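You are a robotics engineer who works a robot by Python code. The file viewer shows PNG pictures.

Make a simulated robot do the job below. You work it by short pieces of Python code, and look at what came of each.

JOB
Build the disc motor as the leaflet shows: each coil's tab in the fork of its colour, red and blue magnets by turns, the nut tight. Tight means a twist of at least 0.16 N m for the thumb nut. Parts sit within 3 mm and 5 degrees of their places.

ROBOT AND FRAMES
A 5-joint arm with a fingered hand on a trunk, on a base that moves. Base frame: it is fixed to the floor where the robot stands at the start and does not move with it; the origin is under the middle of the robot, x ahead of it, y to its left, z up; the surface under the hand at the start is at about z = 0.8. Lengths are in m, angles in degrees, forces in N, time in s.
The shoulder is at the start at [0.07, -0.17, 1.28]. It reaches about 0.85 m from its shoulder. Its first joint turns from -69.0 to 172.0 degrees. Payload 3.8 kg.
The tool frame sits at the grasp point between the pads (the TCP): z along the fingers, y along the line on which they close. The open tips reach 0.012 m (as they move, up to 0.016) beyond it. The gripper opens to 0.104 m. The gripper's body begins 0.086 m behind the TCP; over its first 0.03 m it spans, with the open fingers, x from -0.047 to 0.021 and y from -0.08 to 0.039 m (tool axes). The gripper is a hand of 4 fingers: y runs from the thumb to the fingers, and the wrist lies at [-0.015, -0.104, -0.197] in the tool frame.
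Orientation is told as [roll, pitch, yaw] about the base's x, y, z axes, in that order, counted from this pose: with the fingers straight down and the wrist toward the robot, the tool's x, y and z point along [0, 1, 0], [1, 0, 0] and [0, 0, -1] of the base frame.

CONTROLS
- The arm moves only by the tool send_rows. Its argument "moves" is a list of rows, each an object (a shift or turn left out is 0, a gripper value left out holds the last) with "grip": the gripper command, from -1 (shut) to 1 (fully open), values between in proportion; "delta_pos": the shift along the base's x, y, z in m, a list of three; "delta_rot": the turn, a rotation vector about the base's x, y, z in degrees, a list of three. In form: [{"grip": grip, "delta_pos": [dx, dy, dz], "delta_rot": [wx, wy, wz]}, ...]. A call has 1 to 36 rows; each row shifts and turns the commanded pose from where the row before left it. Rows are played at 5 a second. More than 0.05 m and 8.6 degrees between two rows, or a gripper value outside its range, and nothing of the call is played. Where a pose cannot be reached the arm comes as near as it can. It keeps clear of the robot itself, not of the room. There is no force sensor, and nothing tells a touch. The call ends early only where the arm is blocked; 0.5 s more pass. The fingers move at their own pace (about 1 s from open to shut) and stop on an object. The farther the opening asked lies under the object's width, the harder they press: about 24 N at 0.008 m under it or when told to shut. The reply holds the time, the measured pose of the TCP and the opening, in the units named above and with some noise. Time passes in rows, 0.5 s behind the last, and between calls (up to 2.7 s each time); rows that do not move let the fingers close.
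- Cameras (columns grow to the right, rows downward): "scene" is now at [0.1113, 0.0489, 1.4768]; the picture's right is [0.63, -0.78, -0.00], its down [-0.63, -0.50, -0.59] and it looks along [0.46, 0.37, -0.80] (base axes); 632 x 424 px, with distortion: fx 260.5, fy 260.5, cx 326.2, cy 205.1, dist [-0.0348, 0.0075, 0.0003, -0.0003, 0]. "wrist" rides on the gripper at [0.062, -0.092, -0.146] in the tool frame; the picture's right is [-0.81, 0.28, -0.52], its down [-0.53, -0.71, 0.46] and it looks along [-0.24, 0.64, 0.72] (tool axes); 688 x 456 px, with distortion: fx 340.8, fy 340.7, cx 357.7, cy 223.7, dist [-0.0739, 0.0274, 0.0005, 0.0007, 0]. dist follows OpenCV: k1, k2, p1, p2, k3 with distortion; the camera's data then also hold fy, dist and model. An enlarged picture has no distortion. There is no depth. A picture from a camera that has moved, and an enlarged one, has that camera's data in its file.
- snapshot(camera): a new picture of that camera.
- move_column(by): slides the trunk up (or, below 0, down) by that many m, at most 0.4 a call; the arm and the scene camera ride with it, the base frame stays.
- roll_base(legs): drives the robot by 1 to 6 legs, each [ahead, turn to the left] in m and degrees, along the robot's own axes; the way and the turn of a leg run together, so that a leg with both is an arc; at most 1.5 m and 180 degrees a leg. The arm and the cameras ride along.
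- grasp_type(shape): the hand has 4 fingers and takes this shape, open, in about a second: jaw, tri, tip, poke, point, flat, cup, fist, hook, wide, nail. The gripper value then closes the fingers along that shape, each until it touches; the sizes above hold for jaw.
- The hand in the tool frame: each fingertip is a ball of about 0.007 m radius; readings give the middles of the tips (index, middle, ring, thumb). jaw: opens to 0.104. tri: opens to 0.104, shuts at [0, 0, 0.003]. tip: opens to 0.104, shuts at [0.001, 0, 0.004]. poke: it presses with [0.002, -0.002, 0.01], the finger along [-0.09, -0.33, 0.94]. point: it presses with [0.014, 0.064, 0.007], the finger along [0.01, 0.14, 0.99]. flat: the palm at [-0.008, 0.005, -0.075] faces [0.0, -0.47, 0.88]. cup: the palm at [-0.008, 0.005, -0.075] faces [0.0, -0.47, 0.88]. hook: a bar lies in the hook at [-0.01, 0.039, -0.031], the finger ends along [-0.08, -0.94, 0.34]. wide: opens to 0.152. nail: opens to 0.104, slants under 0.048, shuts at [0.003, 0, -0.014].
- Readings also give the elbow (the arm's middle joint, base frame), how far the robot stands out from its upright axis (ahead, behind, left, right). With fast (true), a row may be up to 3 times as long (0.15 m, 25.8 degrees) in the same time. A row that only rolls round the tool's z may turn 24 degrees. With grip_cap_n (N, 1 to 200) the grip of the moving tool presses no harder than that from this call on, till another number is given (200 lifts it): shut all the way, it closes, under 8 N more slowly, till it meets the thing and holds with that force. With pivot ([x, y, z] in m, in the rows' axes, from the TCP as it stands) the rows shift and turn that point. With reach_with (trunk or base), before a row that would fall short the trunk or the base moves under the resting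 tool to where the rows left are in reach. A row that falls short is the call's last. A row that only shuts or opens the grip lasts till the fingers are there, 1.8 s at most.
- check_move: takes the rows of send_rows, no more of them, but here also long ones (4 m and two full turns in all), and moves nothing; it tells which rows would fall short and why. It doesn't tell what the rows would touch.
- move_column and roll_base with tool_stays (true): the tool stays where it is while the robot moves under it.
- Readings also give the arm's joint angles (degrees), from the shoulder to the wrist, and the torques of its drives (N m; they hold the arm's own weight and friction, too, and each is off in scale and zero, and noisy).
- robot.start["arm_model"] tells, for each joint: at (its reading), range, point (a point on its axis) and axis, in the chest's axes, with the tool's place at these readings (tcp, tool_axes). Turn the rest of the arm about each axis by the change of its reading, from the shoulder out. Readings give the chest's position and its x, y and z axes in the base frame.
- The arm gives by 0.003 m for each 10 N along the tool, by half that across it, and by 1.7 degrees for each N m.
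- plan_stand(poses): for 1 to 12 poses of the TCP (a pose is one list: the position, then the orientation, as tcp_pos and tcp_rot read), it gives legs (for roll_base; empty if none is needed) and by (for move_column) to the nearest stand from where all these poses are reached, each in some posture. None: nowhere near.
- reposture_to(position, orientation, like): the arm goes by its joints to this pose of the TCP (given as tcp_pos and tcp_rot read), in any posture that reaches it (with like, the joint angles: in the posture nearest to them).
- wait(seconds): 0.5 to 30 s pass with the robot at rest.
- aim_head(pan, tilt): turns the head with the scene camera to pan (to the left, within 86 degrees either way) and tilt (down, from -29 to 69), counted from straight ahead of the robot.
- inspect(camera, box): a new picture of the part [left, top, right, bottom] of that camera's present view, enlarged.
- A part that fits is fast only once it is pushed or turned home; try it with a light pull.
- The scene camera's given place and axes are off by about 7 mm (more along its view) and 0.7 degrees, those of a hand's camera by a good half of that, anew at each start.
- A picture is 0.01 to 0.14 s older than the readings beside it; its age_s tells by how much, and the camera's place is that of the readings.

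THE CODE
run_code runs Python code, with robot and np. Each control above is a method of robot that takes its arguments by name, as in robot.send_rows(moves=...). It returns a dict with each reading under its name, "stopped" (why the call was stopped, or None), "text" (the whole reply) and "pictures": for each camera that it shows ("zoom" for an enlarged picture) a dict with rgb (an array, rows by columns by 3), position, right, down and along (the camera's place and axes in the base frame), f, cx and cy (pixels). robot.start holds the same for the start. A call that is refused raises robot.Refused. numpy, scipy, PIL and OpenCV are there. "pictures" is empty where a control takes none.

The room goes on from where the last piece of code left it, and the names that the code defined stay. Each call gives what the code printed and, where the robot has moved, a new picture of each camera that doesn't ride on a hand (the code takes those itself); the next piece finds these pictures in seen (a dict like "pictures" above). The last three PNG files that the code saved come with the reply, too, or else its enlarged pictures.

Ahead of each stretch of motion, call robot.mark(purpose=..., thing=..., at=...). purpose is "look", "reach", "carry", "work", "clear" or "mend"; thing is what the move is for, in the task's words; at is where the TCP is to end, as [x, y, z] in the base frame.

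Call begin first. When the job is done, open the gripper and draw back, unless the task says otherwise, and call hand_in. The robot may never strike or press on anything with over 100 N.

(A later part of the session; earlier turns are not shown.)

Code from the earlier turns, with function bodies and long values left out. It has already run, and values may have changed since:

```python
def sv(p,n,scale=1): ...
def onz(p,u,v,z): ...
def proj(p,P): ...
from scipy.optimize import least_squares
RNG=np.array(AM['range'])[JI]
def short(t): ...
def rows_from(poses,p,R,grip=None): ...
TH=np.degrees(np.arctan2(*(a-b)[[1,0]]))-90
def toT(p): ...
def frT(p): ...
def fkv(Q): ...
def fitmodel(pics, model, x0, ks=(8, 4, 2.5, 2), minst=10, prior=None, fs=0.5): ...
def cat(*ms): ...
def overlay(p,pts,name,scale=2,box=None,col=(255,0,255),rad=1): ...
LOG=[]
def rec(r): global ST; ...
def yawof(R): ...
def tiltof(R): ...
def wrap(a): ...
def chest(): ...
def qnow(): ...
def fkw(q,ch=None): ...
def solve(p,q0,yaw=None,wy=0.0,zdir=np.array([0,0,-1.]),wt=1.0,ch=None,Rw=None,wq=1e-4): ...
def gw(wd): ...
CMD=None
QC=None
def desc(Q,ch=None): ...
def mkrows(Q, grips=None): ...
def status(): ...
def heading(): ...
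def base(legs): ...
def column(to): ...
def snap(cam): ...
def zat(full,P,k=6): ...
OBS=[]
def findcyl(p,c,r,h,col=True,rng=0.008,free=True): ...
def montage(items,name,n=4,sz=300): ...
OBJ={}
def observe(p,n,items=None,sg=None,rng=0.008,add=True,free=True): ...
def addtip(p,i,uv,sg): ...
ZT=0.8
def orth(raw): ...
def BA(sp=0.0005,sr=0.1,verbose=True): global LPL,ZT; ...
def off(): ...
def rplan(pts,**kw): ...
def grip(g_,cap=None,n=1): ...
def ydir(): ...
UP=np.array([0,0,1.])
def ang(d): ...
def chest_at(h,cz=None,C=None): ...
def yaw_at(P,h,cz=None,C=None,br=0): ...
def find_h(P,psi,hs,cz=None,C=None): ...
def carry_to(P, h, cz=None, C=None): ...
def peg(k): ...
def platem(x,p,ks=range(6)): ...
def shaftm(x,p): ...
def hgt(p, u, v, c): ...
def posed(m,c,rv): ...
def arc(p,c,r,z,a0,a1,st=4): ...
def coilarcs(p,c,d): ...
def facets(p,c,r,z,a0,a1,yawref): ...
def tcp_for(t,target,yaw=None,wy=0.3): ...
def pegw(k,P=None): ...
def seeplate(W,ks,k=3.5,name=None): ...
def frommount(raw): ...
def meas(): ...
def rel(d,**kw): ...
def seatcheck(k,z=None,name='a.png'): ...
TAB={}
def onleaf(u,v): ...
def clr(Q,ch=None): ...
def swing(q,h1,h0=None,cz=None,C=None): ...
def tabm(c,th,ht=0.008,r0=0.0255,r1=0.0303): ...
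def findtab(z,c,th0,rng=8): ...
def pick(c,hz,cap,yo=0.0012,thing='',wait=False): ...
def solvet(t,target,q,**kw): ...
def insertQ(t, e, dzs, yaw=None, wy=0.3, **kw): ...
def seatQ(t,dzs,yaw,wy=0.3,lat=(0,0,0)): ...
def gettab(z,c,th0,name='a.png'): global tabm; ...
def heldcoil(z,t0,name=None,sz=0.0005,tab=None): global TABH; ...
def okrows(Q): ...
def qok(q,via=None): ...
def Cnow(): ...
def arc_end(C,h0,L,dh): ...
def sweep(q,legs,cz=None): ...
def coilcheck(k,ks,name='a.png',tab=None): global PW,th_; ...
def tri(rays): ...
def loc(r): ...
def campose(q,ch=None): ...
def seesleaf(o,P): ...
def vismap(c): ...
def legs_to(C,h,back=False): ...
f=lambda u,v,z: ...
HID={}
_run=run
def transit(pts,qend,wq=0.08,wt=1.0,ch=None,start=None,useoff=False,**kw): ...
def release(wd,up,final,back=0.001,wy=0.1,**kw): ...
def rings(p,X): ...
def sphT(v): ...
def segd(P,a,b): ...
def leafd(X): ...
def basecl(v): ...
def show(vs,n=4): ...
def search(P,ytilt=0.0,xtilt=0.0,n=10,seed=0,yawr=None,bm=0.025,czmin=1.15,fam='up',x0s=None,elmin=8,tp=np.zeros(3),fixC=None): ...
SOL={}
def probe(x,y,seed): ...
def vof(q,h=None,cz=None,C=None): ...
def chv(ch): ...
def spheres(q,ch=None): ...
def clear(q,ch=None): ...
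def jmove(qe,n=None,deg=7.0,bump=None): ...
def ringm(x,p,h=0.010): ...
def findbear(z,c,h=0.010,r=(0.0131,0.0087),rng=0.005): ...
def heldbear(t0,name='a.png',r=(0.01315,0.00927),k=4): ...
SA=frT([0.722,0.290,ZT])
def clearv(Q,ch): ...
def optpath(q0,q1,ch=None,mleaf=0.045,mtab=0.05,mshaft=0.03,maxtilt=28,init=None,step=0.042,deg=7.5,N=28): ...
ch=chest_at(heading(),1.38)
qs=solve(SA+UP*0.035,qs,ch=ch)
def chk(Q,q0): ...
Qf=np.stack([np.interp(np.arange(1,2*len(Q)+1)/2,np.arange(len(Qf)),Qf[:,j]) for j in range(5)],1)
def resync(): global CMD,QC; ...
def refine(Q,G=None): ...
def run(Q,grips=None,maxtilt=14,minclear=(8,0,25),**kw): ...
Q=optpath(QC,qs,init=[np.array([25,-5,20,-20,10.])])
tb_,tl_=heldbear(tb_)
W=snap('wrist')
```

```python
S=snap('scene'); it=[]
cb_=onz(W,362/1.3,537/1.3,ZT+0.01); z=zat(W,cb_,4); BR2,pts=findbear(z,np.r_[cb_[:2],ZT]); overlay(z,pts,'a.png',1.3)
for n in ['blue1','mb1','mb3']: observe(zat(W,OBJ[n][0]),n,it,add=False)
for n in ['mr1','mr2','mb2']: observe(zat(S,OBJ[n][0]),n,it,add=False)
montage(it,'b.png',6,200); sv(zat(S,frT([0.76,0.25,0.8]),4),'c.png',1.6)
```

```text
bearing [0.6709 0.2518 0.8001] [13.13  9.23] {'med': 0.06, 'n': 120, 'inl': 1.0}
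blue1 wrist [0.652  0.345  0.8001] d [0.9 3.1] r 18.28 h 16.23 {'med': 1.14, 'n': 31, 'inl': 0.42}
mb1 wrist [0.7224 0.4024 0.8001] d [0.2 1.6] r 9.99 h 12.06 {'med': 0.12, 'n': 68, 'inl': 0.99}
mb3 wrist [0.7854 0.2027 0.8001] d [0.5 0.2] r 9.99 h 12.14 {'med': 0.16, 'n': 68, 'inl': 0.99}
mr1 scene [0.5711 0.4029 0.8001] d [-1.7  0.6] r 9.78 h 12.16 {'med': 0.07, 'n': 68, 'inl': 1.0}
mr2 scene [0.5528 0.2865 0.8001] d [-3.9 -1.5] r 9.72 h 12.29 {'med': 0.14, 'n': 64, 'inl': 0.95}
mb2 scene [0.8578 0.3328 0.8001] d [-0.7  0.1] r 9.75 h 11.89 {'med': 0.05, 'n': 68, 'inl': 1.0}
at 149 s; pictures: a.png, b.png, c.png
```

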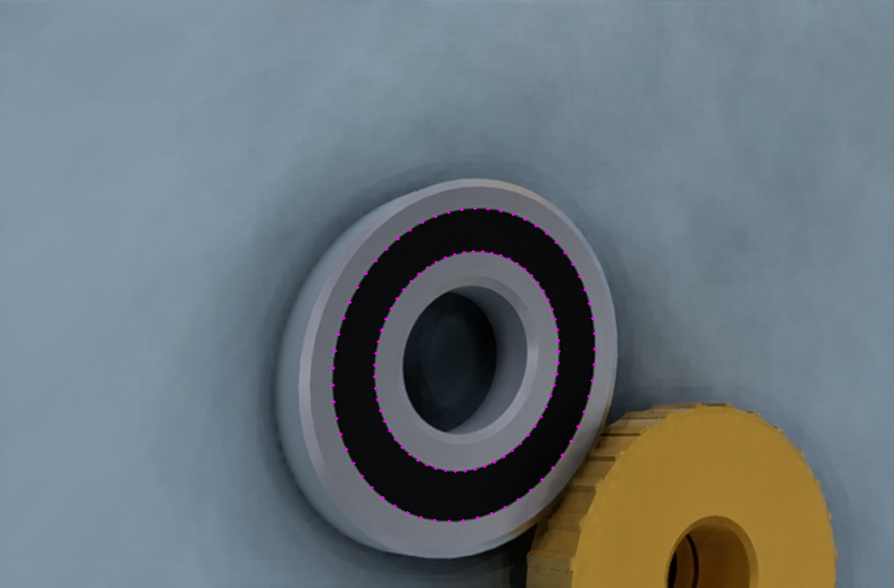

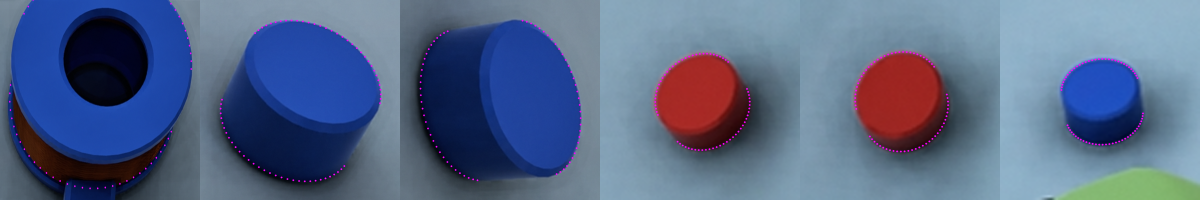

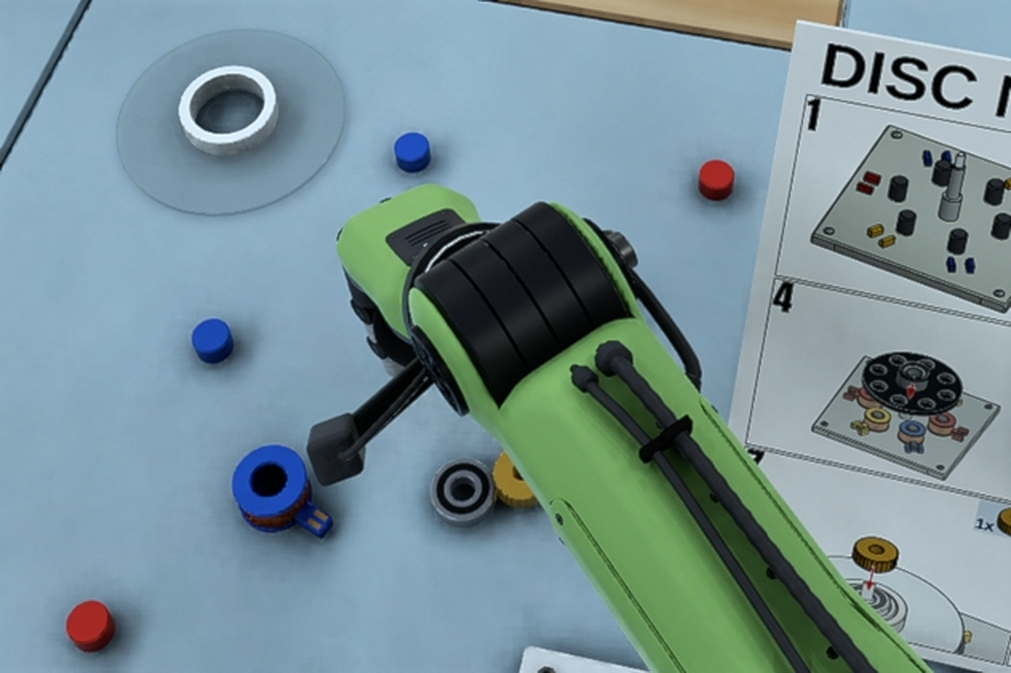

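```python
OBJ['mr1'][0]=frT([0.5711,0.4029,ZT]); OBJ['mr2'][0]=frT([0.5528,0.2865,ZT]); OBS=[o for o in OBS if o['key'] not in ('mr1','mr2')]
CD=tuple(Cnow()); P=toT(HID['spacer']+UP*0.0205)
xs_=[np.r_[CD,27,1.156,-63,124,64,53,62],np.r_[CD,30,1.15,-38,86,67,44,115],np.r_[CD,28,1.15,-36,87,73,40,84],np.r_[CD,32,1.351,47,35,8,-80,107]]
for yt,xt in ((0,3),(8,3),(12,3),(16,3),(8,20),(8,30),(14,20)):
    print(yt,xt); SOL['sp',yt,xt]=search(P,yt,xt,x0s=xs_,bm=0.015,czmin=1.14,fixC=CD); show(SOL['sp',yt,xt],3)
```

```text
0 3
clr   5 C(0.251,0.062) h 39 cz 1.361 [ 41.  39.   8. -81. 123.] yaw -118 ytilt -0 xtilt -3 wrist [ 0.93 -0.1   1.02] elbow [ 0.7  -0.06  1.18]
clr  -5 C(0.251,0.062) h 45 cz 1.199 [-62.  94.  48.  69.  45.] yaw 99 ytilt -0 xtilt -3 wrist [ 0.91 -0.3   1.02] elbow [ 0.68 -0.22  1.18]
clr -17 C(0.251,0.062) h 45 cz 1.246 [-57.  87.  57.  49.  59.] yaw 76 ytilt -0 xtilt -3 wrist [ 0.86 -0.3   1.02] elbow [ 0.66 -0.25  1.21]
8 3
clr   8 C(0.251,0.062) h 32 cz 1.374 [ 45.  33.   8. -76. 119.] yaw -117 ytilt -8 xtilt -3 wrist [ 0.92 -0.13  1.03] elbow [ 0.69 -0.09  1.19]
clr   7 C(0.251,0.062) h 33 cz 1.181 [-63. 112.  62.  54.  56.] yaw 95 ytilt -8 xtilt -2 wrist [ 0.9  -0.27  1.03] elbow [ 0.68 -0.23  1.21]
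clr  -7 C(0.251,0.062) h 27 cz 1.140 [-44. 102.  75.  37.  84.] yaw 54 ytilt 8 xtilt 3 wrist [ 0.83 -0.32  1.  ] elbow [ 0.6  -0.32  1.17]
12 3
clr  10 C(0.251,0.062) h 27 cz 1.154 [-63. 124.  64.  53.  62.] yaw 94 ytilt -12 xtilt -1 wrist [ 0.9  -0.25  1.04] elbow [ 0.68 -0.23  1.21]
clr   8 C(0.251,0.062) h 30 cz 1.369 [ 46.  32.   8. -77. 121.] yaw -120 ytilt -10 xtilt -3 wrist [ 0.92 -0.13  1.03] elbow [ 0.68 -0.09  1.19]
clr   2 C(0.251,0.062) h 27 cz 1.140 [-42.  98.  74.  39.  81.] yaw 55 ytilt 12 xtilt 3 wrist [ 0.82 -0.33  0.99] elbow [ 0.59 -0.33  1.16]
16 3
clr  11 C(0.251,0.062) h 30 cz 1.140 [-41.  93.  67.  50.  75.] yaw 62 ytilt 16 xtilt 3 wrist [ 0.84 -0.34  0.98] elbow [ 0.6  -0.32  1.14]
clr  11 C(0.251,0.062) h 24 cz 1.140 [-63. 130.  65.  52.  67.] yaw 91 ytilt -15 xtilt 0 wrist [ 0.9  -0.25  1.04] elbow [ 0.68 -0.22  1.21]
clr   8 C(0.251,0.062) h 30 cz 1.369 [ 46.  32.   8. -77. 121.] yaw -120 ytilt -10 xtilt -3 wrist [ 0.92 -0.13  1.03] elbow [ 0.68 -0.09  1.19]
8 20
clr  10 C(0.251,0.062) h 35 cz 1.350 [ 45.  37.   8. -79.  96.] yaw -100 ytilt -8 xtilt -15 wrist [ 0.93 -0.13  1.03] elbow [ 0.7  -0.08  1.18]
clr   8 C(0.251,0.062) h 30 cz 1.140 [-43.  95.  67.  46. 102.] yaw 39 ytilt 8 xtilt 20 wrist [ 0.84 -0.34  0.98] elbow [ 0.6  -0.32  1.14]
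clr   7 C(0.251,0.062) h 33 cz 1.181 [-63. 112.  62.  54.  56.] yaw 95 ytilt -8 xtilt -2 wrist [ 0.9  -0.27  1.03] elbow [ 0.68 -0.23  1.21]
8 30
clr  20 C(0.251,0.062) h 30 cz 1.140 [-40.  90.  66.  46. 112.] yaw 28 ytilt 8 xtilt 30 wrist [ 0.83 -0.35  0.97] elbow [ 0.59 -0.33  1.12]
clr  10 C(0.251,0.062) h 35 cz 1.350 [ 45.  37.   8. -79.  96.] yaw -100 ytilt -8 xtilt -15 wrist [ 0.93 -0.13  1.03] elbow [ 0.7  -0.08  1.18]
clr   7 C(0.251,0.062) h 33 cz 1.181 [-63. 112.  62.  54.  56.] yaw 95 ytilt -8 xtilt -2 wrist [ 0.9  -0.27  1.03] elbow [ 0.68 -0.23  1.21]
14 20
clr  19 C(0.251,0.062) h 30 cz 1.140 [-39.  90.  66.  48.  97.] yaw 40 ytilt 14 xtilt 20 wrist [ 0.83 -0.35  0.97] elbow [ 0.59 -0.33  1.12]
clr  11 C(0.251,0.062) h 24 cz 1.141 [-63. 129.  65.  53.  64.] yaw 94 ytilt -14 xtilt -1 wrist [ 0.9  -0.25  1.04] elbow [ 0.68 -0.22  1.21]
clr  11 C(0.251,0.062) h 34 cz 1.347 [ 46.  37.   8. -77.  76.] yaw -84 ytilt -14 xtilt -20 wrist [ 0.93 -0.14  1.03] elbow [ 0.7  -0.09  1.18]
at 149 s; pictures: none, as the robot has not moved
```

```python
h0=heading(); L=0.02
for i in range(2):
    Cs=arc_end(Cnow(),h0,L,27-h0); vs=search(P,12,3,x0s=[SOL['sp',12,3][0]],bm=0.012,czmin=1.15,fixC=Cs)[0]
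show([vs]); legs=[[L,vs[2]-h0]]; print(arc_end(Cnow(),h0,*legs[0]),basecl(vs[:9]))
qsp=vs[4:9]
Q=optpath(QC,qsp,init=[np.array([25,-5,20,-20,10.]),np.array([30,-15,30,-30,0.])],maxtilt=30); print(sweep(qsp,legs)); desc(Q[-1:])
ch=chest_at(vs[2],None,Cs); print([int(clr(qsp,chest_at(vs[2],cz,Cs))[0]) for cz in np.arange(1.38,vs[3]-0.01,-0.02)])
robot.mark(purpose='reach',thing='spacer',at=(HID['spacer']+UP*0.02).round(4).tolist())
if sweep(qsp,legs)[0]>30:
    run(Q,np.linspace(gw(0.02),gw(0.040),len(Q)),maxtilt=35,minclear=(30,30,20),grip_cap_n=12); base(legs); status()
    W=snap('wrist'); sv(W,'w.png',1.4)
```

```text
clr  14 C(0.267,0.074) h 24 cz 1.157 [-63. 125.  66.  52.  62.] yaw 93 ytilt -12 xtilt -0 wrist [ 0.9  -0.25  1.04] elbow [ 0.69 -0.23  1.22]
[0.26706259 0.07417201] [[0.06027973 0.10583414 0.1732257  0.01913297 0.06859836 0.03404004 0.08857095]]
path rows 25 leaf 44 shaft 86 table 25 tilt 30 cost 2.16
[ 71. 408. 260.]
[0.9251 0.0513 1.0455] yaw 116.0 tilt 12.3 [-63.  125.2  66.4  51.9  61.5]
[70, 69, 66, 63, 49, 32, 19, 13, 18, 28, 31, 16]
t=153.9 T [0.9278 0.0498 1.0451] yaw 115.8 tilt 12.23 err mm [ 1.19 -1.16  0.54] deg [ 0.16 -0.16 -0.09] w 0.0396 q [-62.9 125.1  66.3  52.   61.4] cz 1.3813 tq [11.33  6.82 -3.04  0.35  0.03] stopped None
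base [0.2694 0.0734 1.381 ] h 24.84 [0.2144, 0.1783, 49.6] None t 155.8
t=155.8 T [ 0.8893 -0.1934  1.0453] yaw 93.6 tilt 12.35 err mm [-1.51 -1.11  0.59] deg [-0.04  0.12 -0.04] w 0.0394 q [-62.9 125.1  66.3  51.8  61.5] cz 1.381 tq [11.31  7.45 -3.15  0.33  0.06] stopped None
at 156 s; pictures: scene, w.png
```

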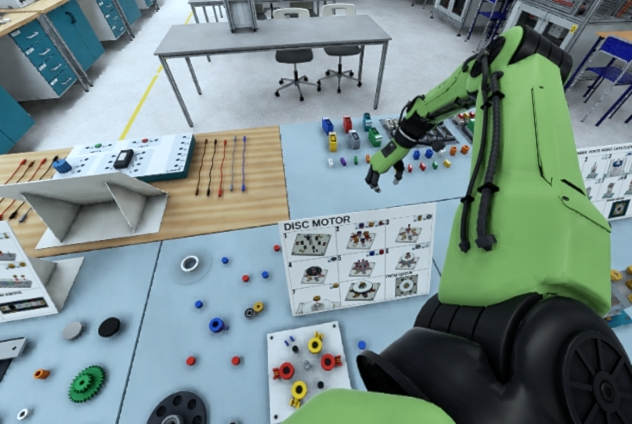

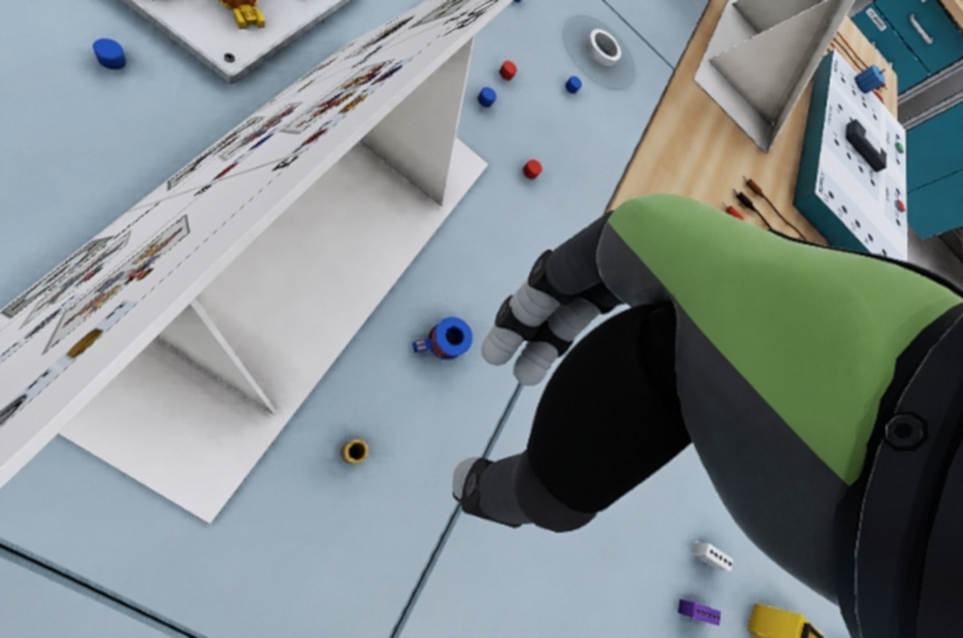

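```python
z=zat(W,HID['spacer']+UP*0.012,6); cs_,r_,h_,info=findcyl(z,HID['spacer'],0.0082,0.024,free=False); print(toT(cs_),info['inl']); 
z2_=zat(W,HID['blue2']+UP*0.01,6); cb_,r_,h_,info=findcyl(z2_,HID['blue2'],0.018,0.021,free=False); print(toT(cb_),info['inl']); TAB['blue2']=gettab(z2_,cb_,-133,'b.png')
print([int(clr(QC,chest_at(heading(),cz))[0]) for cz in np.arange(1.38,1.15,-0.02)])
column(1.195); status()
W=snap('wrist'); z=zat(W,cs_+UP*0.012,6); cs_,r_,h_,info=findcyl(z,cs_,0.0082,0.024); print(toT(cs_),r_,h_,info['inl']); overlay(z,info['pts'],'a.png',1.3)
```

```text
[ 0.88464735 -0.20548365  0.80005576] 0.7
[ 0.90154449 -0.07745139  0.80005576] 0.76
tab -133.00000000000045 -132.99760792298193 {'med': 0.11, 'n': 32, 'inl': 1.0}
[76, 75, 72, 69, 52, 37, 24, 19, 23, 33, 35, 19]
cz [0.2125, 0.1782, 1.1958] None t 158.5
t=158.5 T [ 0.8881 -0.1929  0.858 ] yaw 93.5 tilt 12.38 err mm [-0.18 -1.37 -1.62] deg [-0.07 -0.03 -0.1 ] w 0.0394 q [-62.9 125.1  66.4  51.8  61.5] cz 1.1958 tq [11.73  6.49 -3.25  0.37  0.05] stopped None
[ 0.88318123 -0.20502627  0.80005576] 0.008870049835852547 0.02020615974226163 0.97
at 159 s; pictures: scene, b.png, a.png
```

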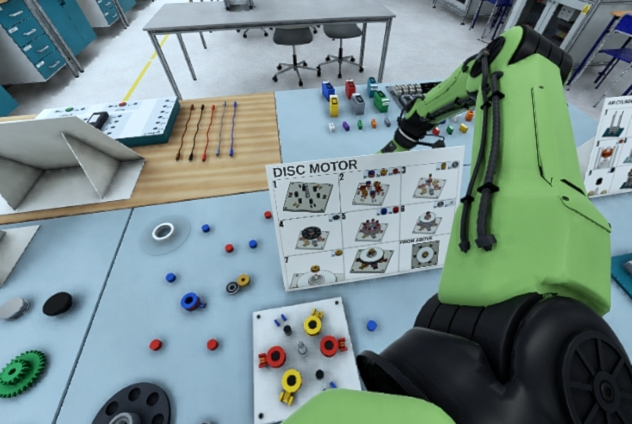

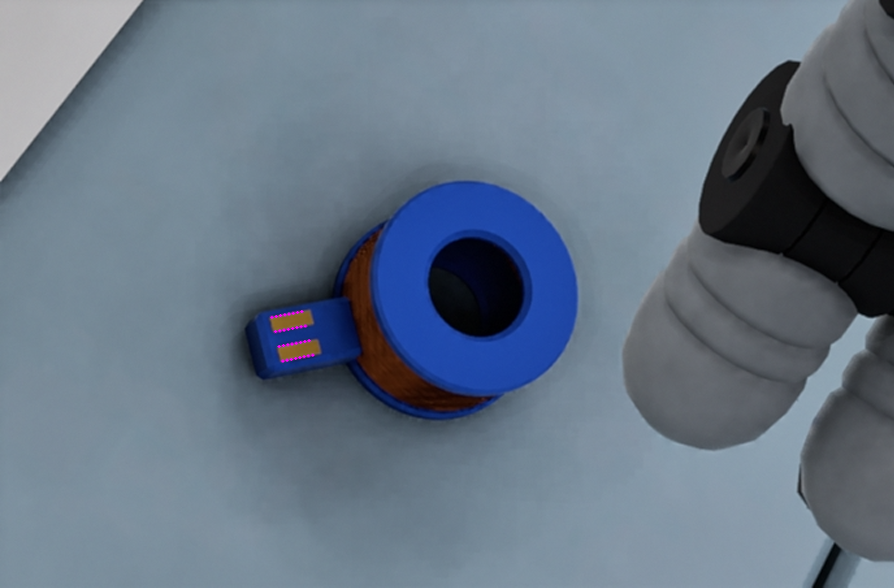

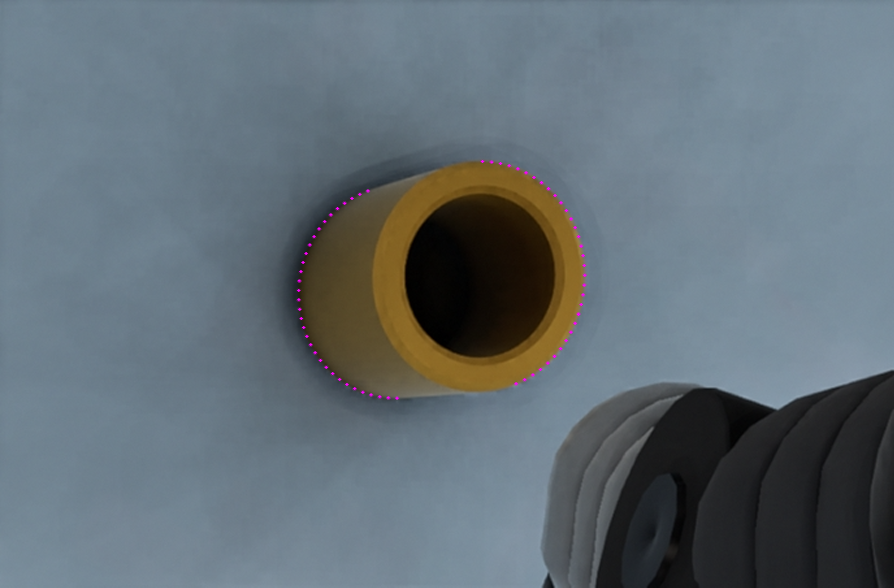

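```python
def solveA(t,target,q0,at,ch=None,yaw=None,wy=0.0,wt=1.0,wq=1e-3):
    # tool point t to target, tool vector at pointing straight down
    Pc,Rc=ch or chest(); q=np.array(q0,float); qs=q.copy(); lo=RNG[:,0]+[1,1,3,1.0,2];hi=RNG[:,1]-[1,1,1,1,2]; at=np.array(at)/np.linalg.norm(at)
    def F(Q):
        p,R,_=fkv(Q); p=p@Rc.T+Pc; R=Rc@R; e=(R@at-[0,0,-1])*57.3*wt
        if yaw is not None: e=np.c_[e,wy*wrap(np.degrees(np.arctan2(R[:,1,1],R[:,0,1]))-yaw)]
        return np.c_[(p+R@t-target)*1e4,e,wq*(Q-qs)]
    def jac(q):
        f=F(np.vstack([q,q+np.eye(5)*1e-4])); return (f[1:]-f[0]).T/1e-4
    return least_squares(lambda q:F(q[None])[0],np.clip(q,lo+1e-3,hi-1e-3),jac=jac,bounds=(lo,hi),max_nfev=200,xtol=1e-7,ftol=1e-9).x
tg=np.array([0,-0.001,0.0035]); G=cs_+UP*0.014-off()
for yt in (11,13):
  at=np.array([0,np.sin(np.radians(yt)),np.cos(np.radians(yt))])
  for cz in (1.18,1.17,1.16,1.15):
    ch=chest_at(heading(),cz); q=solveA(tg,G,QC,at,ch); desc([q],ch); print(yt,cz,clr(q,ch),'hover',clr(solveA(tg,G+UP*(1.1958-cz),QC,at),None))
```

```text
[ 0.8841 -0.2022  0.8189] yaw 63.3 tilt 11.0 [-60.2 118.7  73.8  34.4  84.4]
11 1.18 [ -3. 280.  35.] hover [  9. 293.  50.]
[ 0.8838 -0.2021  0.8189] yaw 73.0 tilt 11.0 [-60.5 119.9  71.   41.1  76.8]
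11 1.17 [  2. 271.  35.] hover [ 21. 293.  60.]
[ 0.8835 -0.202   0.8189] yaw 84.0 tilt 11.0 [-61.4 121.7  67.8  48.4  68.1]
11 1.16 [  6. 263.  35.] hover [ 25. 293.  70.]
[ 0.883  -0.202   0.8189] yaw 102.5 tilt 11.0 [-64.5 125.2  62.4  59.2  53.3]
11 1.15 [ 13. 255.  35.] hover [ 38. 293.  80.]
[ 0.884  -0.202   0.8189] yaw 69.6 tilt 13.0 [-62.1 121.1  71.7  37.8  80.4]
13 1.18 [  5. 280.  33.] hover [ 16. 293.  48.]
[ 0.8836 -0.2019  0.8189] yaw 82.6 tilt 13.0 [-63.  122.8  68.4  45.8  69.8]
13 1.17 [  9. 271.  33.] hover [ 29. 293.  58.]
[ 0.8831 -0.2019  0.8189] yaw 98.5 tilt 12.6 [-65.  125.3  63.9  55.2  56.9]
13 1.16 [ 15. 263.  33.] hover [ 37. 293.  69.]
[ 0.883  -0.202   0.8189] yaw 102.4 tilt 11.4 [-65.  125.7  61.9  59.7  54. ]
13 1.15 [ 14. 255.  34.] hover [ 38. 293.  80.]
at 159 s; pictures: none, as the robot has not moved
```

```python
at=np.array([0,np.sin(np.radians(12.3)),np.cos(np.radians(12.3))])
q=solveA(tg,G+UP*(ST['chest position'][2]-1.16),QC,at); Q=jmove(q,n=3); run(Q,[gw(0.036),gw(0.034),gw(0.032)],maxtilt=15)
W=snap('wrist'); z=zat(W,cs_+UP*0.012,6); cs_,r_,h_,info=findcyl(z,cs_,0.0089,0.0205); ph,Rh=meas(); e=ph+Rh@tg-cs_; print(toT(e)*1e3,r_,h_,info['inl'])
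if np.linalg.norm(e[:2])<0.003:
    column(ST['chest position'][2]-(e[2]-0.014)); status()
    W=snap('wrist'); z=zat(W,cs_+UP*0.012,4); sv(z,'a.png',1.3); print(ST['fingertips'])
```

```text
t=159.6 T [ 0.8836 -0.2036  0.8545] yaw 95.2 tilt 12.35 err mm [ 0.2  -1.56  0.08] deg [-0.03 -0.26 -0.08] w 0.0308 q [-64.  124.3  64.9  53.5  59.2] cz 1.1957 tq [11.86  7.02 -2.72  0.29  0.09] stopped None
[ 0.27011876 -1.17772044 51.26236167] 0.00892992679660441 0.020382008060977435 1.0
cz [0.212, 0.1792, 1.158] None t 160.6
t=160.6 T [ 0.8845 -0.2041  0.8178] yaw 95.3 tilt 12.30 err mm [ 0.24 -3.06  0.28] deg [-0.02  0.15  0.07] w 0.0321 q [-64.  124.4  64.9  53.5  59.3] cz 1.158 tq [11.12  6.36 -2.35  0.25  0.01] stopped None
[[0.009, 0.0223, 0.0038], [-0.008, 0.022, 0.0038], [-0.0255, -0.0064, -0.0547], [-0.0007, -0.024, 0.0039]]
at 161 s; pictures: scene, a.png
```

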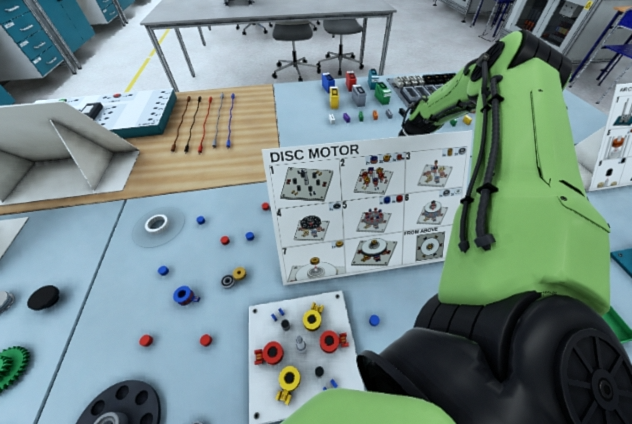

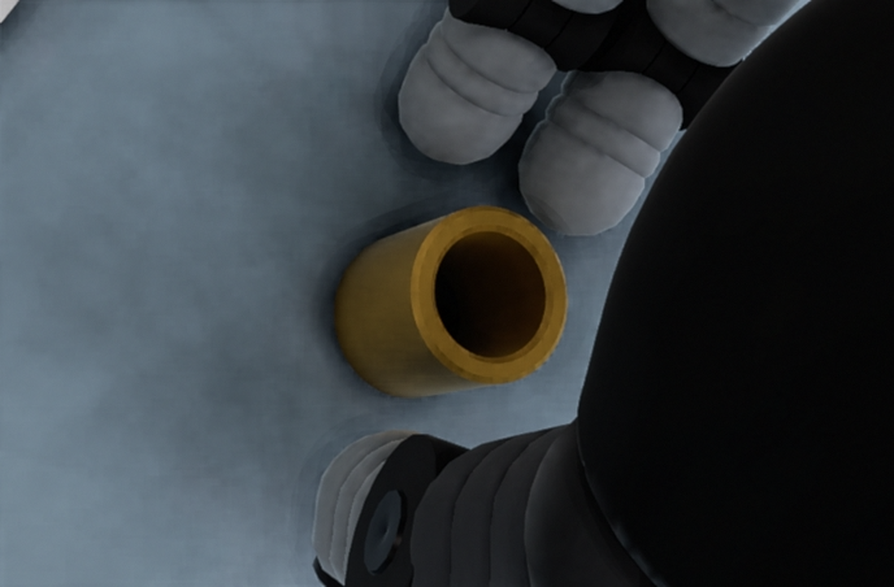

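```python
import inspect as _i
print(status())
w=snap('wrist')
from PIL import Image
Image.fromarray(w['rgb']).save('w.png')
```

```text
t=160.6 T [ 0.8845 -0.2041  0.8178] yaw 95.3 tilt 12.30 err mm [ 0.24 -3.06  0.28] deg [-0.02  0.15  0.07] w 0.0321 q [-64.  124.4  64.9  53.5  59.3] cz 1.158 tq [11.12  6.36 -2.35  0.25  0.01] stopped None
None
at 161 s; pictures: w.png
```

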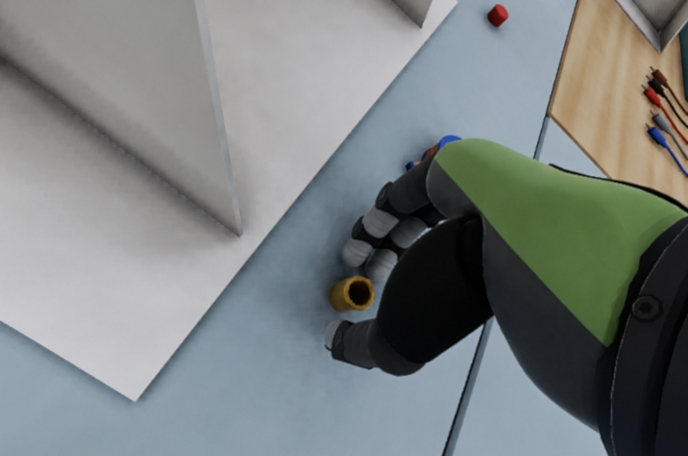

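```python
robot.mark(purpose="reach",thing="brass spacer",at=[float(x) for x in frT(np.array([0.8845,-0.2041,0.8178]))])
grip(-1,cap=14)
print(status())
w=snap('wrist')
z=zat(w,frT(np.array([0.883,-0.205,0.815])),4)
sv(z,'a.png')
print(ST.keys() if hasattr(ST,'keys') else ST)
```

```text
t=161.9 T [ 0.8842 -0.2043  0.8173] yaw 95.3 tilt 12.28 err mm [-0.03 -3.27 -0.23] deg [-0.01  0.18  0.06] w 0.0109 q [-64.1 124.4  64.9  53.5  59.3] cz 1.1581 tq [11.51  6.89 -2.93  0.33  0.04] stopped None
tips [[0.0088, 0.0107, 0.0042], [-0.0091, 0.0103, 0.0042], [0.0014, -0.015, 0.0033]]
t=161.9 T [ 0.8842 -0.2043  0.8173] yaw 95.3 tilt 12.28 err mm [-0.03 -3.27 -0.23] deg [-0.01  0.18  0.06] w 0.0109 q [-64.1 124.4  64.9  53.5  59.3] cz 1.1581 tq [11.51  6.89 -2.93  0.33  0.04] stopped None
None
dict_keys(['stopped', 'text', 'clock', 'tcp_pos', 'tcp_rot', 'gripper_width', 'shape', 'fingertips', 'joint angles', 'joint torques', 'elbow', "joints allow a turn about the tool's z of", 'trunk travel left (down, up)', 'robot x, y, heading', 'stands out', 'chest position', 'chest axes', 'head pan, tilt', 'pictures'])
at 162 s; pictures: scene, a.png
```

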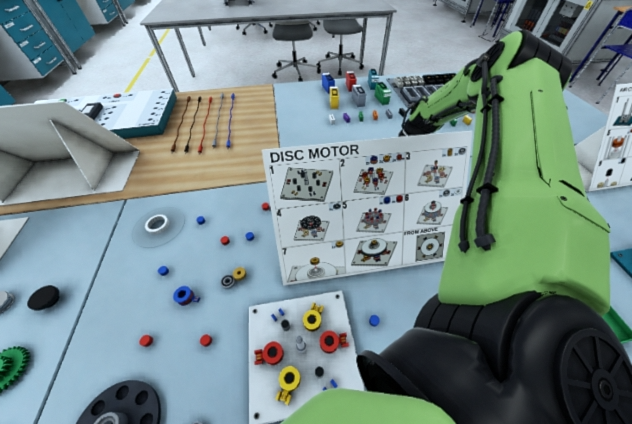

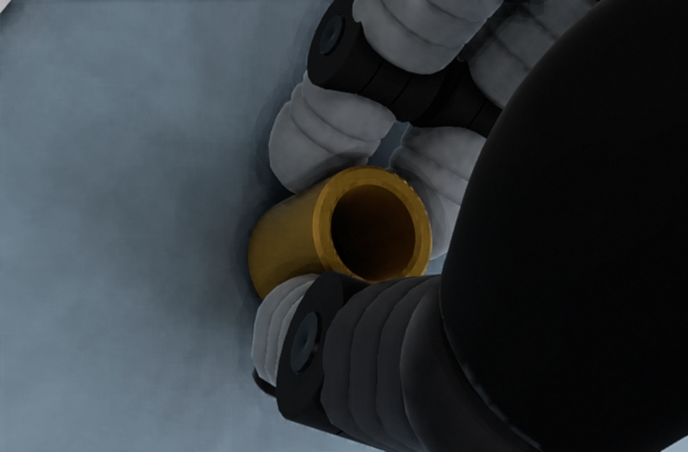

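```python
P=np.array(ST['tcp_pos'])+np.array([0,0,1.38-1.158])
robot.mark(purpose="carry",thing="brass spacer",at=[float(x) for x in P])
column(1.38)
print(status()); print(ST['fingertips'])
w=snap('wrist')
M=meas(); print(M)
z=zat(w,np.array(ST['tcp_pos'])+np.array([0,0,-0.005]),5)
sv(z,'a.png')
```

```text
cz [0.213, 0.178, 1.3792] None t 165.0
t=165.0 T [ 0.8846 -0.2045  1.0377] yaw 95.1 tilt 12.36 err mm [ 1.1  -1.54  0.46] deg [-0.08 -0.06 -0.06] w 0.0092 q [-64.1 124.3  65.   53.4  59.2] cz 1.3792 tq [12.19  7.26 -3.36  0.43  0.1 ] stopped None
None
[[0.0088, 0.0107, 0.0042], [-0.0086, 0.0085, 0.004], [-0.0243, -0.0045, -0.0659], [0.0004, -0.014, 0.0015]]
(array([0.88966703, 0.18115804, 1.03768506]), array([[-0.86868381, -0.48313995,  0.1093811 ],
       [-0.495351  ,  0.84898828, -0.18397363],
       [-0.00397826, -0.21399695, -0.97682623]]))
at 165 s; pictures: scene, a.png
```

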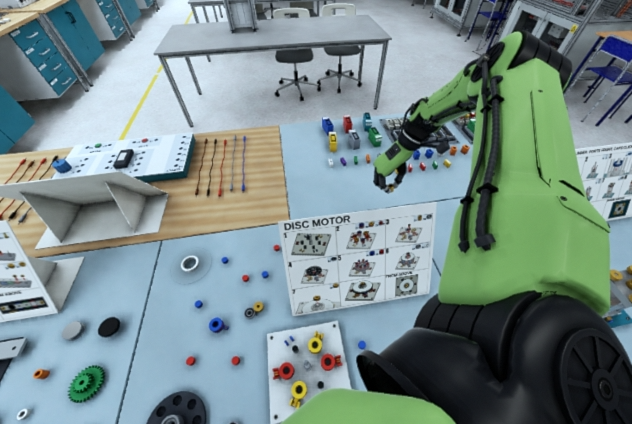

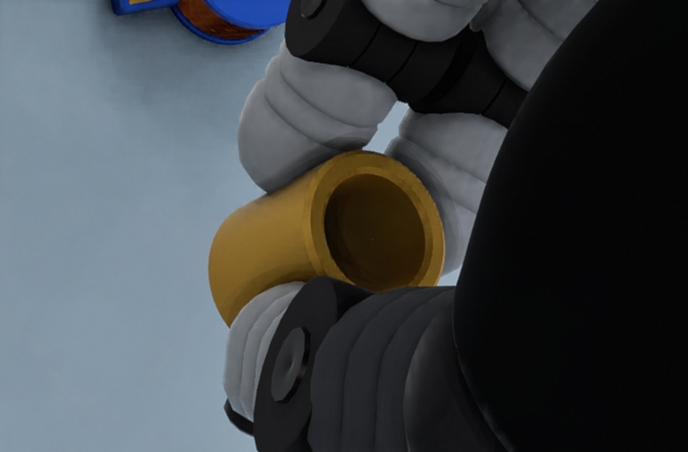

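```python
def tubemodel(x,p,ph,Rh,ro,ri,h,parts=None):
    top=ph+Rh@x[:3]; a=Rh@np.array([x[3]*30,x[4]*30,1.0]); a/=np.linalg.norm(a)   # a points to the foot
    d=p['position']-top; u=d-a*(d@a); u/=np.linalg.norm(u); v=np.cross(a,u)
    def ring(c,r,an): 
        f=lambda an:c+r*(np.cos(np.radians(an))[:,None]*u+np.sin(np.radians(an))[:,None]*v)
        return f(an),f(an+0.5)
    ms=[ring(top,ri,np.arange(0,360,6.)),ring(top,ro,np.arange(95,266,5.)),ring(top+a*h,ro,np.arange(-80,81,4.))]
    an=np.degrees(np.arccos(ro/(d@u)))
    for s in (1,-1):
        e=ro*(np.cos(np.radians(an))*u+s*np.sin(np.radians(an))*v); A=top+e+a*np.linspace(0.002,h-0.002,18)[:,None]; ms.append((A,A+a*1e-4))
    return cat(*ms)
def brass(z):
    rgb=z['rgb'].astype(float); return (rgb[...,0]-rgb[...,2])>8
def heldtube(x0,name='a.png',ro=0.0089,ri=0.0064,h=0.0215,freeh=True,W=None):
    W=W or snap('wrist'); ph,Rh=meas(); z=zat(W,ph+Rh@np.array([0,0,0.006]),5)
    mk=brass(z)
    from scipy.ndimage import binary_dilation
    mk=binary_dilation(mk,iterations=3)
    A=tubemodel(np.array(x0),z,ph,Rh,ro,ri,h)[0]; uv=proj(z,A).round().astype(int)
    keep=binary_dilation(mk,iterations=6)[np.clip(uv[:,1],0,455),np.clip(uv[:,0],0,687)]
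    def m(x,p):
        A,B=tubemodel(x,p,ph,Rh,ro,x[5],x[6]); return A[keep],B[keep]
    x,info=fitmodel(z,m,[*x0,ri,h],ks=(14,8,4,3,2),prior=lambda x:np.array([(x[6]-h)*(2000 if freeh else 1e5)]))
    print('top',(x[:3]*1e3).round(2),'axis deg',np.degrees(np.arctan(x[3:5]*30)).round(1),'ri %.2f h %.2f'%(x[5]*1e3,x[6]*1e3),info)
    overlay(z,m(x,z)[0],name,1.3); return x
xt=heldtube([0.0005,-0.003,-0.003,0,0.2/30])
```

```text
top [ 0.2  -1.83 -3.79] axis deg [-2.1  9.1] ri 6.58 h 23.59 {'med': 0.34, 'n': 112, 'inl': 0.81}
at 165 s; pictures: a.png
```

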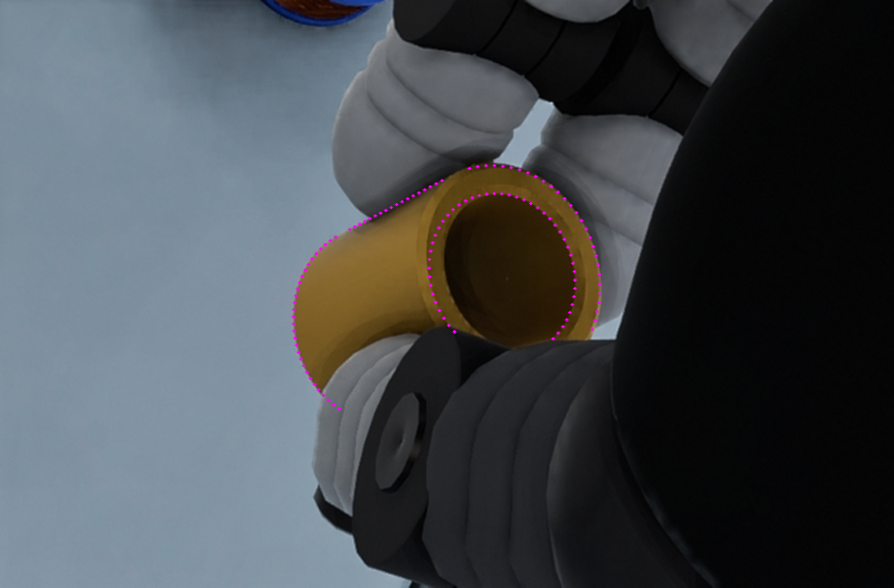

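```python
print(Cnow(),heading())
legs=[[-0.02,22]]
print('sweep',sweep(QC,legs))
C1=arc_end(Cnow(),heading(),*legs[0]); h1=heading()+22; print(C1,h1)
ch1=chest_at(h1,None,C1)
at=np.array([np.tan(np.radians(-1.5)),np.tan(np.radians(10.5)),1]); at/=np.linalg.norm(at)
tfoot=xt[:3]+at*0.0225
for SA in [(0.722,0.29),(0.79,0.34),(0.60,0.22),(0.62,0.20),(0.72,0.14)]:
    tg=frT(np.array([*SA,ZT+0.04]))
    qs=solveA(tfoot,tg,[0,4,95,-57,7],at,ch=ch1); p,R=fkw(qs,ch1)
    print(SA,qs.round(1),'err',(np.linalg.norm(p+R@tfoot-tg)*1e3).round(2),'axis',np.degrees(np.arccos(-(R@at)[2])).round(2),'yaw',round(yawof(R)-TH,1),clr([qs],ch1))
print(OBJ.keys())
```

```text
[0.26767191 0.07351699] 24.836217305218092
sweep [ 67. 406. 252.]
[0.25155745 0.06187939] 46.83621730521809
(0.722, 0.29) [  6.2   4.1  94.9 -74.8  12.5] err 0.0 axis 0.0 yaw 35.5 [ 95. 109.  74.]
(0.79, 0.34) [ 20.8   4.8  74.6 -69.3  13.5] err 0.0 axis 0.0 yaw 33.3 [100. 122.  74.]
(0.6, 0.22) [-16.2  -1.  117.4 -74.7   1.1] err 0.0 axis 0.0 yaw 45.9 [87. 95. 74.]
(0.62, 0.2) [-16.7   3.7 117.7 -74.6  11.2] err 0.0 axis 0.0 yaw 38.2 [59. 95. 74.]
(0.72, 0.14) [-12.1  19.7 111.1 -79.5  50.7] err 0.0 axis 0.0 yaw 4.2 [-26. 159.  74.]
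dict_keys(['mb1', 'mb2', 'mb3', 'mr1', 'mr2', 'mr3', 'mb4', 'red1', 'blue1', 'yel1', 'red2', 'yel2', 'yel2_old'])
at 165 s; pictures: none, as the robot has not moved
```

```python
SA=np.array([0.722,0.29,ZT])
robot.mark(purpose="carry",thing="brass spacer",at=[float(x) for x in frT(SA+UP*0.018)])
base(legs)
print(Cnow(),heading(),basecl(np.r_[chv(chest()),QC][None]))
qs=solveA(tfoot,frT(SA+UP*0.035),[6,4,95,-75,12],at)
Q=optpath(QC,qs,init=[np.array([25,-5,20,-20,10.]),np.zeros(5),np.array([15,-15,10,0,0.])])
desc(Q)
for q in Q[::2]:
    p,R=fkw(q); print(q.round(0),toT(p).round(3),round(yawof(R)-TH),round(tiltof(R)),clr([q]))
```

```text
base [0.2526 0.0604 1.3805] h 46.97 [0.2034, 0.1608, 71.5] None t 166.7
[0.25256562 0.06040479] 46.97274210176742 [[0.01722416 0.05134147 0.21752615 0.01892571 0.10664921 0.02444916 0.10554922]]
path rows 25 leaf 45 shaft 95 table 36 tilt 28 cost 2.20
[0.9282 0.0378 1.039 ] yaw 116.1 tilt 11.9 [-63.2 123.6  66.   51.9  59.4]
[0.9283 0.0403 1.0386] yaw 113.0 tilt 11.0 [-60.9 121.5  68.8  48.3  60. ]
[0.9276 0.046  1.0383] yaw 108.1 tilt 10.4 [-57.4 118.2  73.2  42.4  60.9]
[0.9256 0.0549 1.0381] yaw 102.1 tilt 10.8 [-53.1 113.9  78.5  35.   62.1]
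[0.9228 0.0647 1.0377] yaw 96.3 tilt 12.4 [-49.2 109.4  83.6  27.5  63.2]
[0.9197 0.0743 1.0371] yaw 90.3 tilt 14.6 [-45.6 104.9  88.3  20.   64.3]
[0.9168 0.0829 1.0365] yaw 84.3 tilt 16.8 [-42.3 100.1  92.7  12.6  65.3]
[0.9146 0.0904 1.036 ] yaw 78.0 tilt 19.1 [-39.2  95.3  96.6   5.2  66.1]
[0.9132 0.0967 1.0358] yaw 71.5 tilt 21.2 [-36.3  90.3 100.1  -2.1  66.7]
[0.9129 0.102  1.0362] yaw 64.6 tilt 23.2 [-33.2  85.1 103.2  -9.5  66.9]
[0.9136 0.1065 1.037 ] yaw 57.5 tilt 25.0 [-29.9  79.7 105.9 -16.8  66.6]
[0.9154 0.1108 1.0384] yaw 50.0 tilt 26.5 [-26.3  73.9 108.2 -24.2  65.9]
[0.9181 0.1161 1.0402] yaw 42.2 tilt 27.7 [-22.1  67.7 110.  -31.9  64.3]
[0.9215 0.1241 1.042 ] yaw 34.1 tilt 28.3 [-16.8  60.7 111.3 -39.9  61.5]
[0.9245 0.1396 1.0431] yaw 25.8 tilt 27.7 [ -9.7  52.  111.6 -48.9  56.7]
[0.9222 0.173  1.0382] yaw 19.4 tilt 24.5 [ -0.2  40.5 110.1 -58.8  47.7]
[0.9087 0.2085 1.0219] yaw 19.0 tilt 19.4 [  6.1  31.4 107.4 -64.8  39. ]
[0.8878 0.2352 0.9981] yaw 21.1 tilt 14.3 [  9.   24.9 104.7 -68.   32.4]
[0.8627 0.2541 0.9709] yaw 23.8 tilt 9.3 [  9.9  19.9 102.3 -69.9  27.4]
[0.8349 0.2672 0.9429] yaw 26.4 tilt 4.6 [  9.7  15.7 100.1 -71.1  23.3]
[0.8051 0.2765 0.9154] yaw 29.1 tilt 0.2 [  9.   12.1  98.2 -72.   19.7]
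[0.7735 0.2831 0.8892] yaw 31.7 tilt 4.3 [  7.9   8.8  96.4 -72.7  16.6]
[0.747  0.2873 0.8695] yaw 33.9 tilt 7.7 [  7.    6.2  94.9 -73.2  14.2]
[0.7299 0.2897 0.858 ] yaw 35.3 tilt 9.8 [  6.3   4.7  94.1 -73.5  12.8]
[0.723  0.2906 0.8535] yaw 35.9 tilt 10.6 [  6.1   4.   93.7 -73.6  12.2]
[-63. 124.  66.  52.  59.] [0.928 0.038 1.039] 116 12 [ 92. 409. 254.]
[-57. 118.  73.  42.  61.] [0.928 0.046 1.038] 108 10 [ 96. 412. 257.]
[-49. 109.  84.  28.  63.] [0.923 0.065 1.038] 96 12 [ 95. 412. 254.]
[-42. 100.  93.  13.  65.] [0.917 0.083 1.036] 84 17 [ 65. 384. 246.]
[-36.  90. 100.  -2.  67.] [0.913 0.097 1.036] 71 21 [ 49. 347. 239.]
[-30.  80. 106. -17.  67.] [0.914 0.106 1.037] 58 25 [ 45. 321. 236.]
[-22.  68. 110. -32.  64.] [0.918 0.116 1.04 ] 42 28 [ 46. 310. 235.]
[-10.  52. 112. -49.  57.] [0.924 0.14  1.043] 26 28 [ 45. 319. 237.]
[  6.  31. 107. -65.  39.] [0.909 0.209 1.022] 19 19 [ 45. 225. 223.]
[ 10.  20. 102. -70.  27.] [0.863 0.254 0.971] 24 9 [ 48. 163. 180.]
[  9.  12.  98. -72.  20.] [0.805 0.276 0.915] 29 0 [ 67. 129. 131.]
[  7.   6.  95. -73.  14.] [0.747 0.287 0.87 ] 34 8 [ 86. 113.  88.]
[  6.   4.  94. -74.  12.] [0.723 0.291 0.853] 36 11 [ 94. 110.  69.]
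at 167 s; pictures: scene
```

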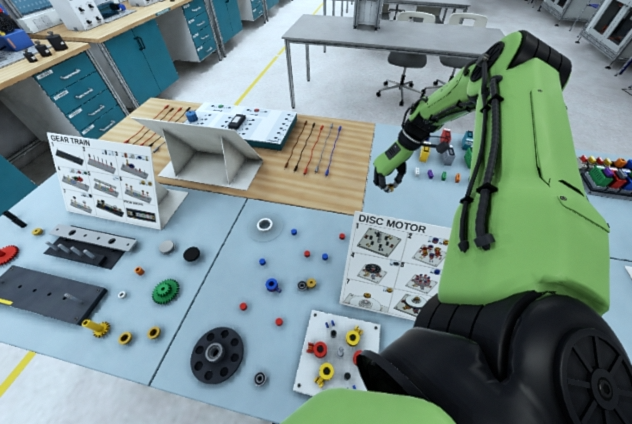

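```python
run(Q,maxtilt=33,minclear=(30,30,25))
print(ST['fingertips'])
xt=heldtube(xt[:5],'a.png')
w=snap('wrist'); Image.fromarray(w['rgb']).save('w.png')
```

```text
t=172.1 T [0.7218 0.2905 0.8529] yaw 35.7 tilt 10.77 err mm [-0.24 -1.03  0.07] deg [-0.04  0.16 -0.11] w 0.0091 q [  6.2   4.   93.6 -73.7  12.2] cz 1.3799 tq [9.18 1.11 6.13 0.45 0.11] stopped None
[[0.009, 0.0088, 0.0036], [-0.0086, 0.0085, 0.004], [-0.0251, -0.0043, -0.0649], [0.0004, -0.014, 0.0015]]
top [-0.14 -1.75 -4.61] axis deg [0.2 1.5] ri 6.35 h 20.06 {'med': 0.16, 'n': 114, 'inl': 0.86}
at 172 s; pictures: scene, a.png, w.png
```

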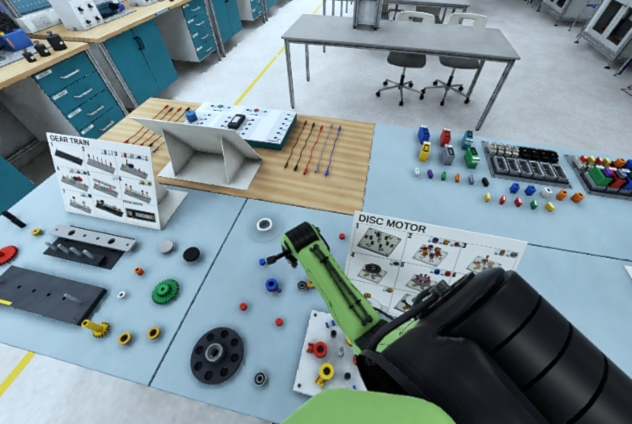

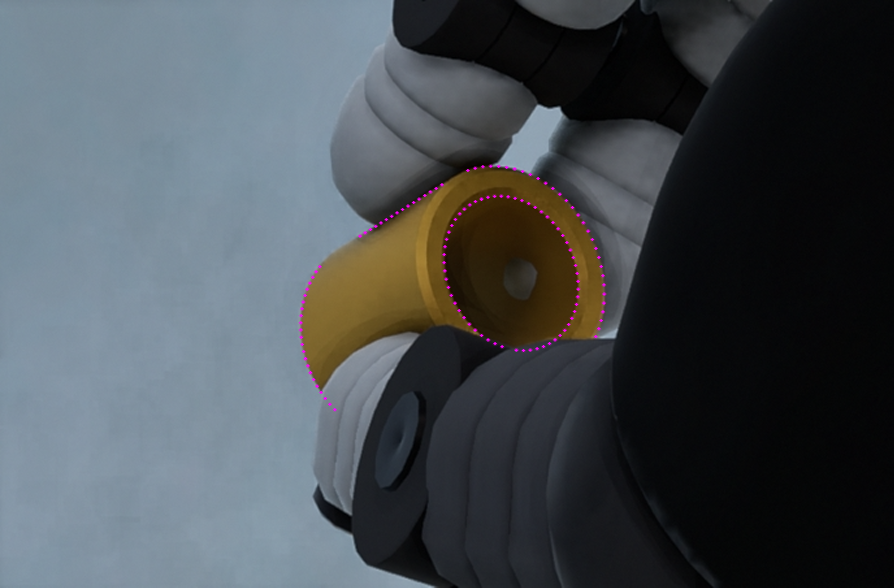

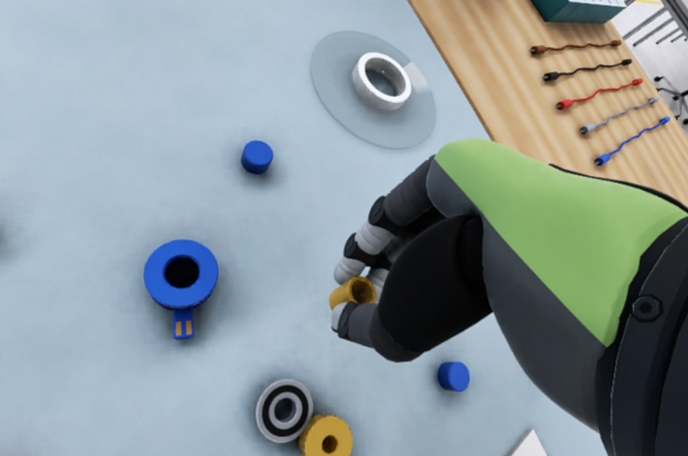

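```python
at=np.array([0.002,np.tan(np.radians(2.0)),1]); at/=np.linalg.norm(at)
tfoot=xt[:3]+at*0.0203
o=off(); print('off',o)
a0=CMD[1].T@(-UP)
Q=[];q=QC
f0=CMD[0]+CMD[1]@tfoot; f1=frT(SA)-o
for s,dz in zip([0.25,0.6,0.9,1,1,1],[0.030,0.021,0.012,0.005,0.0015,-0.0003]):
    tg=f0+(f1-f0)*s; tg[2]=f1[2]+dz
    q=solveA(tfoot,tg,q,a0+(at-a0)*s); Q.append(q)
desc(np.array(Q)); print(clr(Q))
run(Q,minclear=(30,30,15))
print(ST['fingertips'])
xt2=heldtube(xt[:5],'a.png')
ph,Rh=meas(); print('foot',toT(ph+Rh@(xt2[:3]+np.r_[xt2[3:5]*30,1]*xt2[6])))
```

```text
off [ 0.00020861 -0.00103803  0.00007384]
[0.7223 0.2918 0.8453] yaw 37.6 tilt 8.5 [  4.8   3.9  93.3 -69.7  10.4]
[0.7228 0.292  0.8365] yaw 39.7 tilt 5.4 [  3.1   3.9  92.7 -64.4   8.3]
[0.7232 0.2921 0.8276] yaw 41.1 tilt 2.8 [  1.8   3.8  91.7 -59.5   6.8]
[0.7233 0.2922 0.8206] yaw 41.6 tilt 2.0 [  1.4   3.7  90.5 -57.    6.3]
[0.7233 0.2922 0.8171] yaw 41.7 tilt 2.0 [  1.4   3.7  89.7 -56.3   6.3]
[0.7233 0.2922 0.8153] yaw 41.7 tilt 2.0 [  1.4   3.7  89.3 -55.9   6.2]
[78. 94. 33.]
t=173.5 T [0.7232 0.2929 0.8168] yaw 41.6 tilt 1.93 err mm [0.11 0.74 1.33] deg [ 0.05 -0.03 -0.13] w 0.0087 q [  1.4   3.7  89.6 -56.1   6.3] cz 1.3799 tq [6.86 1.43 5.11 0.6  0.1 ] stopped None
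[[0.009, 0.0088, 0.0036], [-0.0086, 0.0085, 0.004], [-0.0251, -0.0043, -0.0649], [-0.0002, -0.0144, 0.0016]]
top [-0.47 -1.13 -3.5 ] axis deg [0.5 1.9] ri 6.35 h 20.67 {'med': 0.32, 'n': 127, 'inl': 0.79}
foot [0.7226719  0.29198464 0.79964187]
at 174 s; pictures: scene, a.png
```

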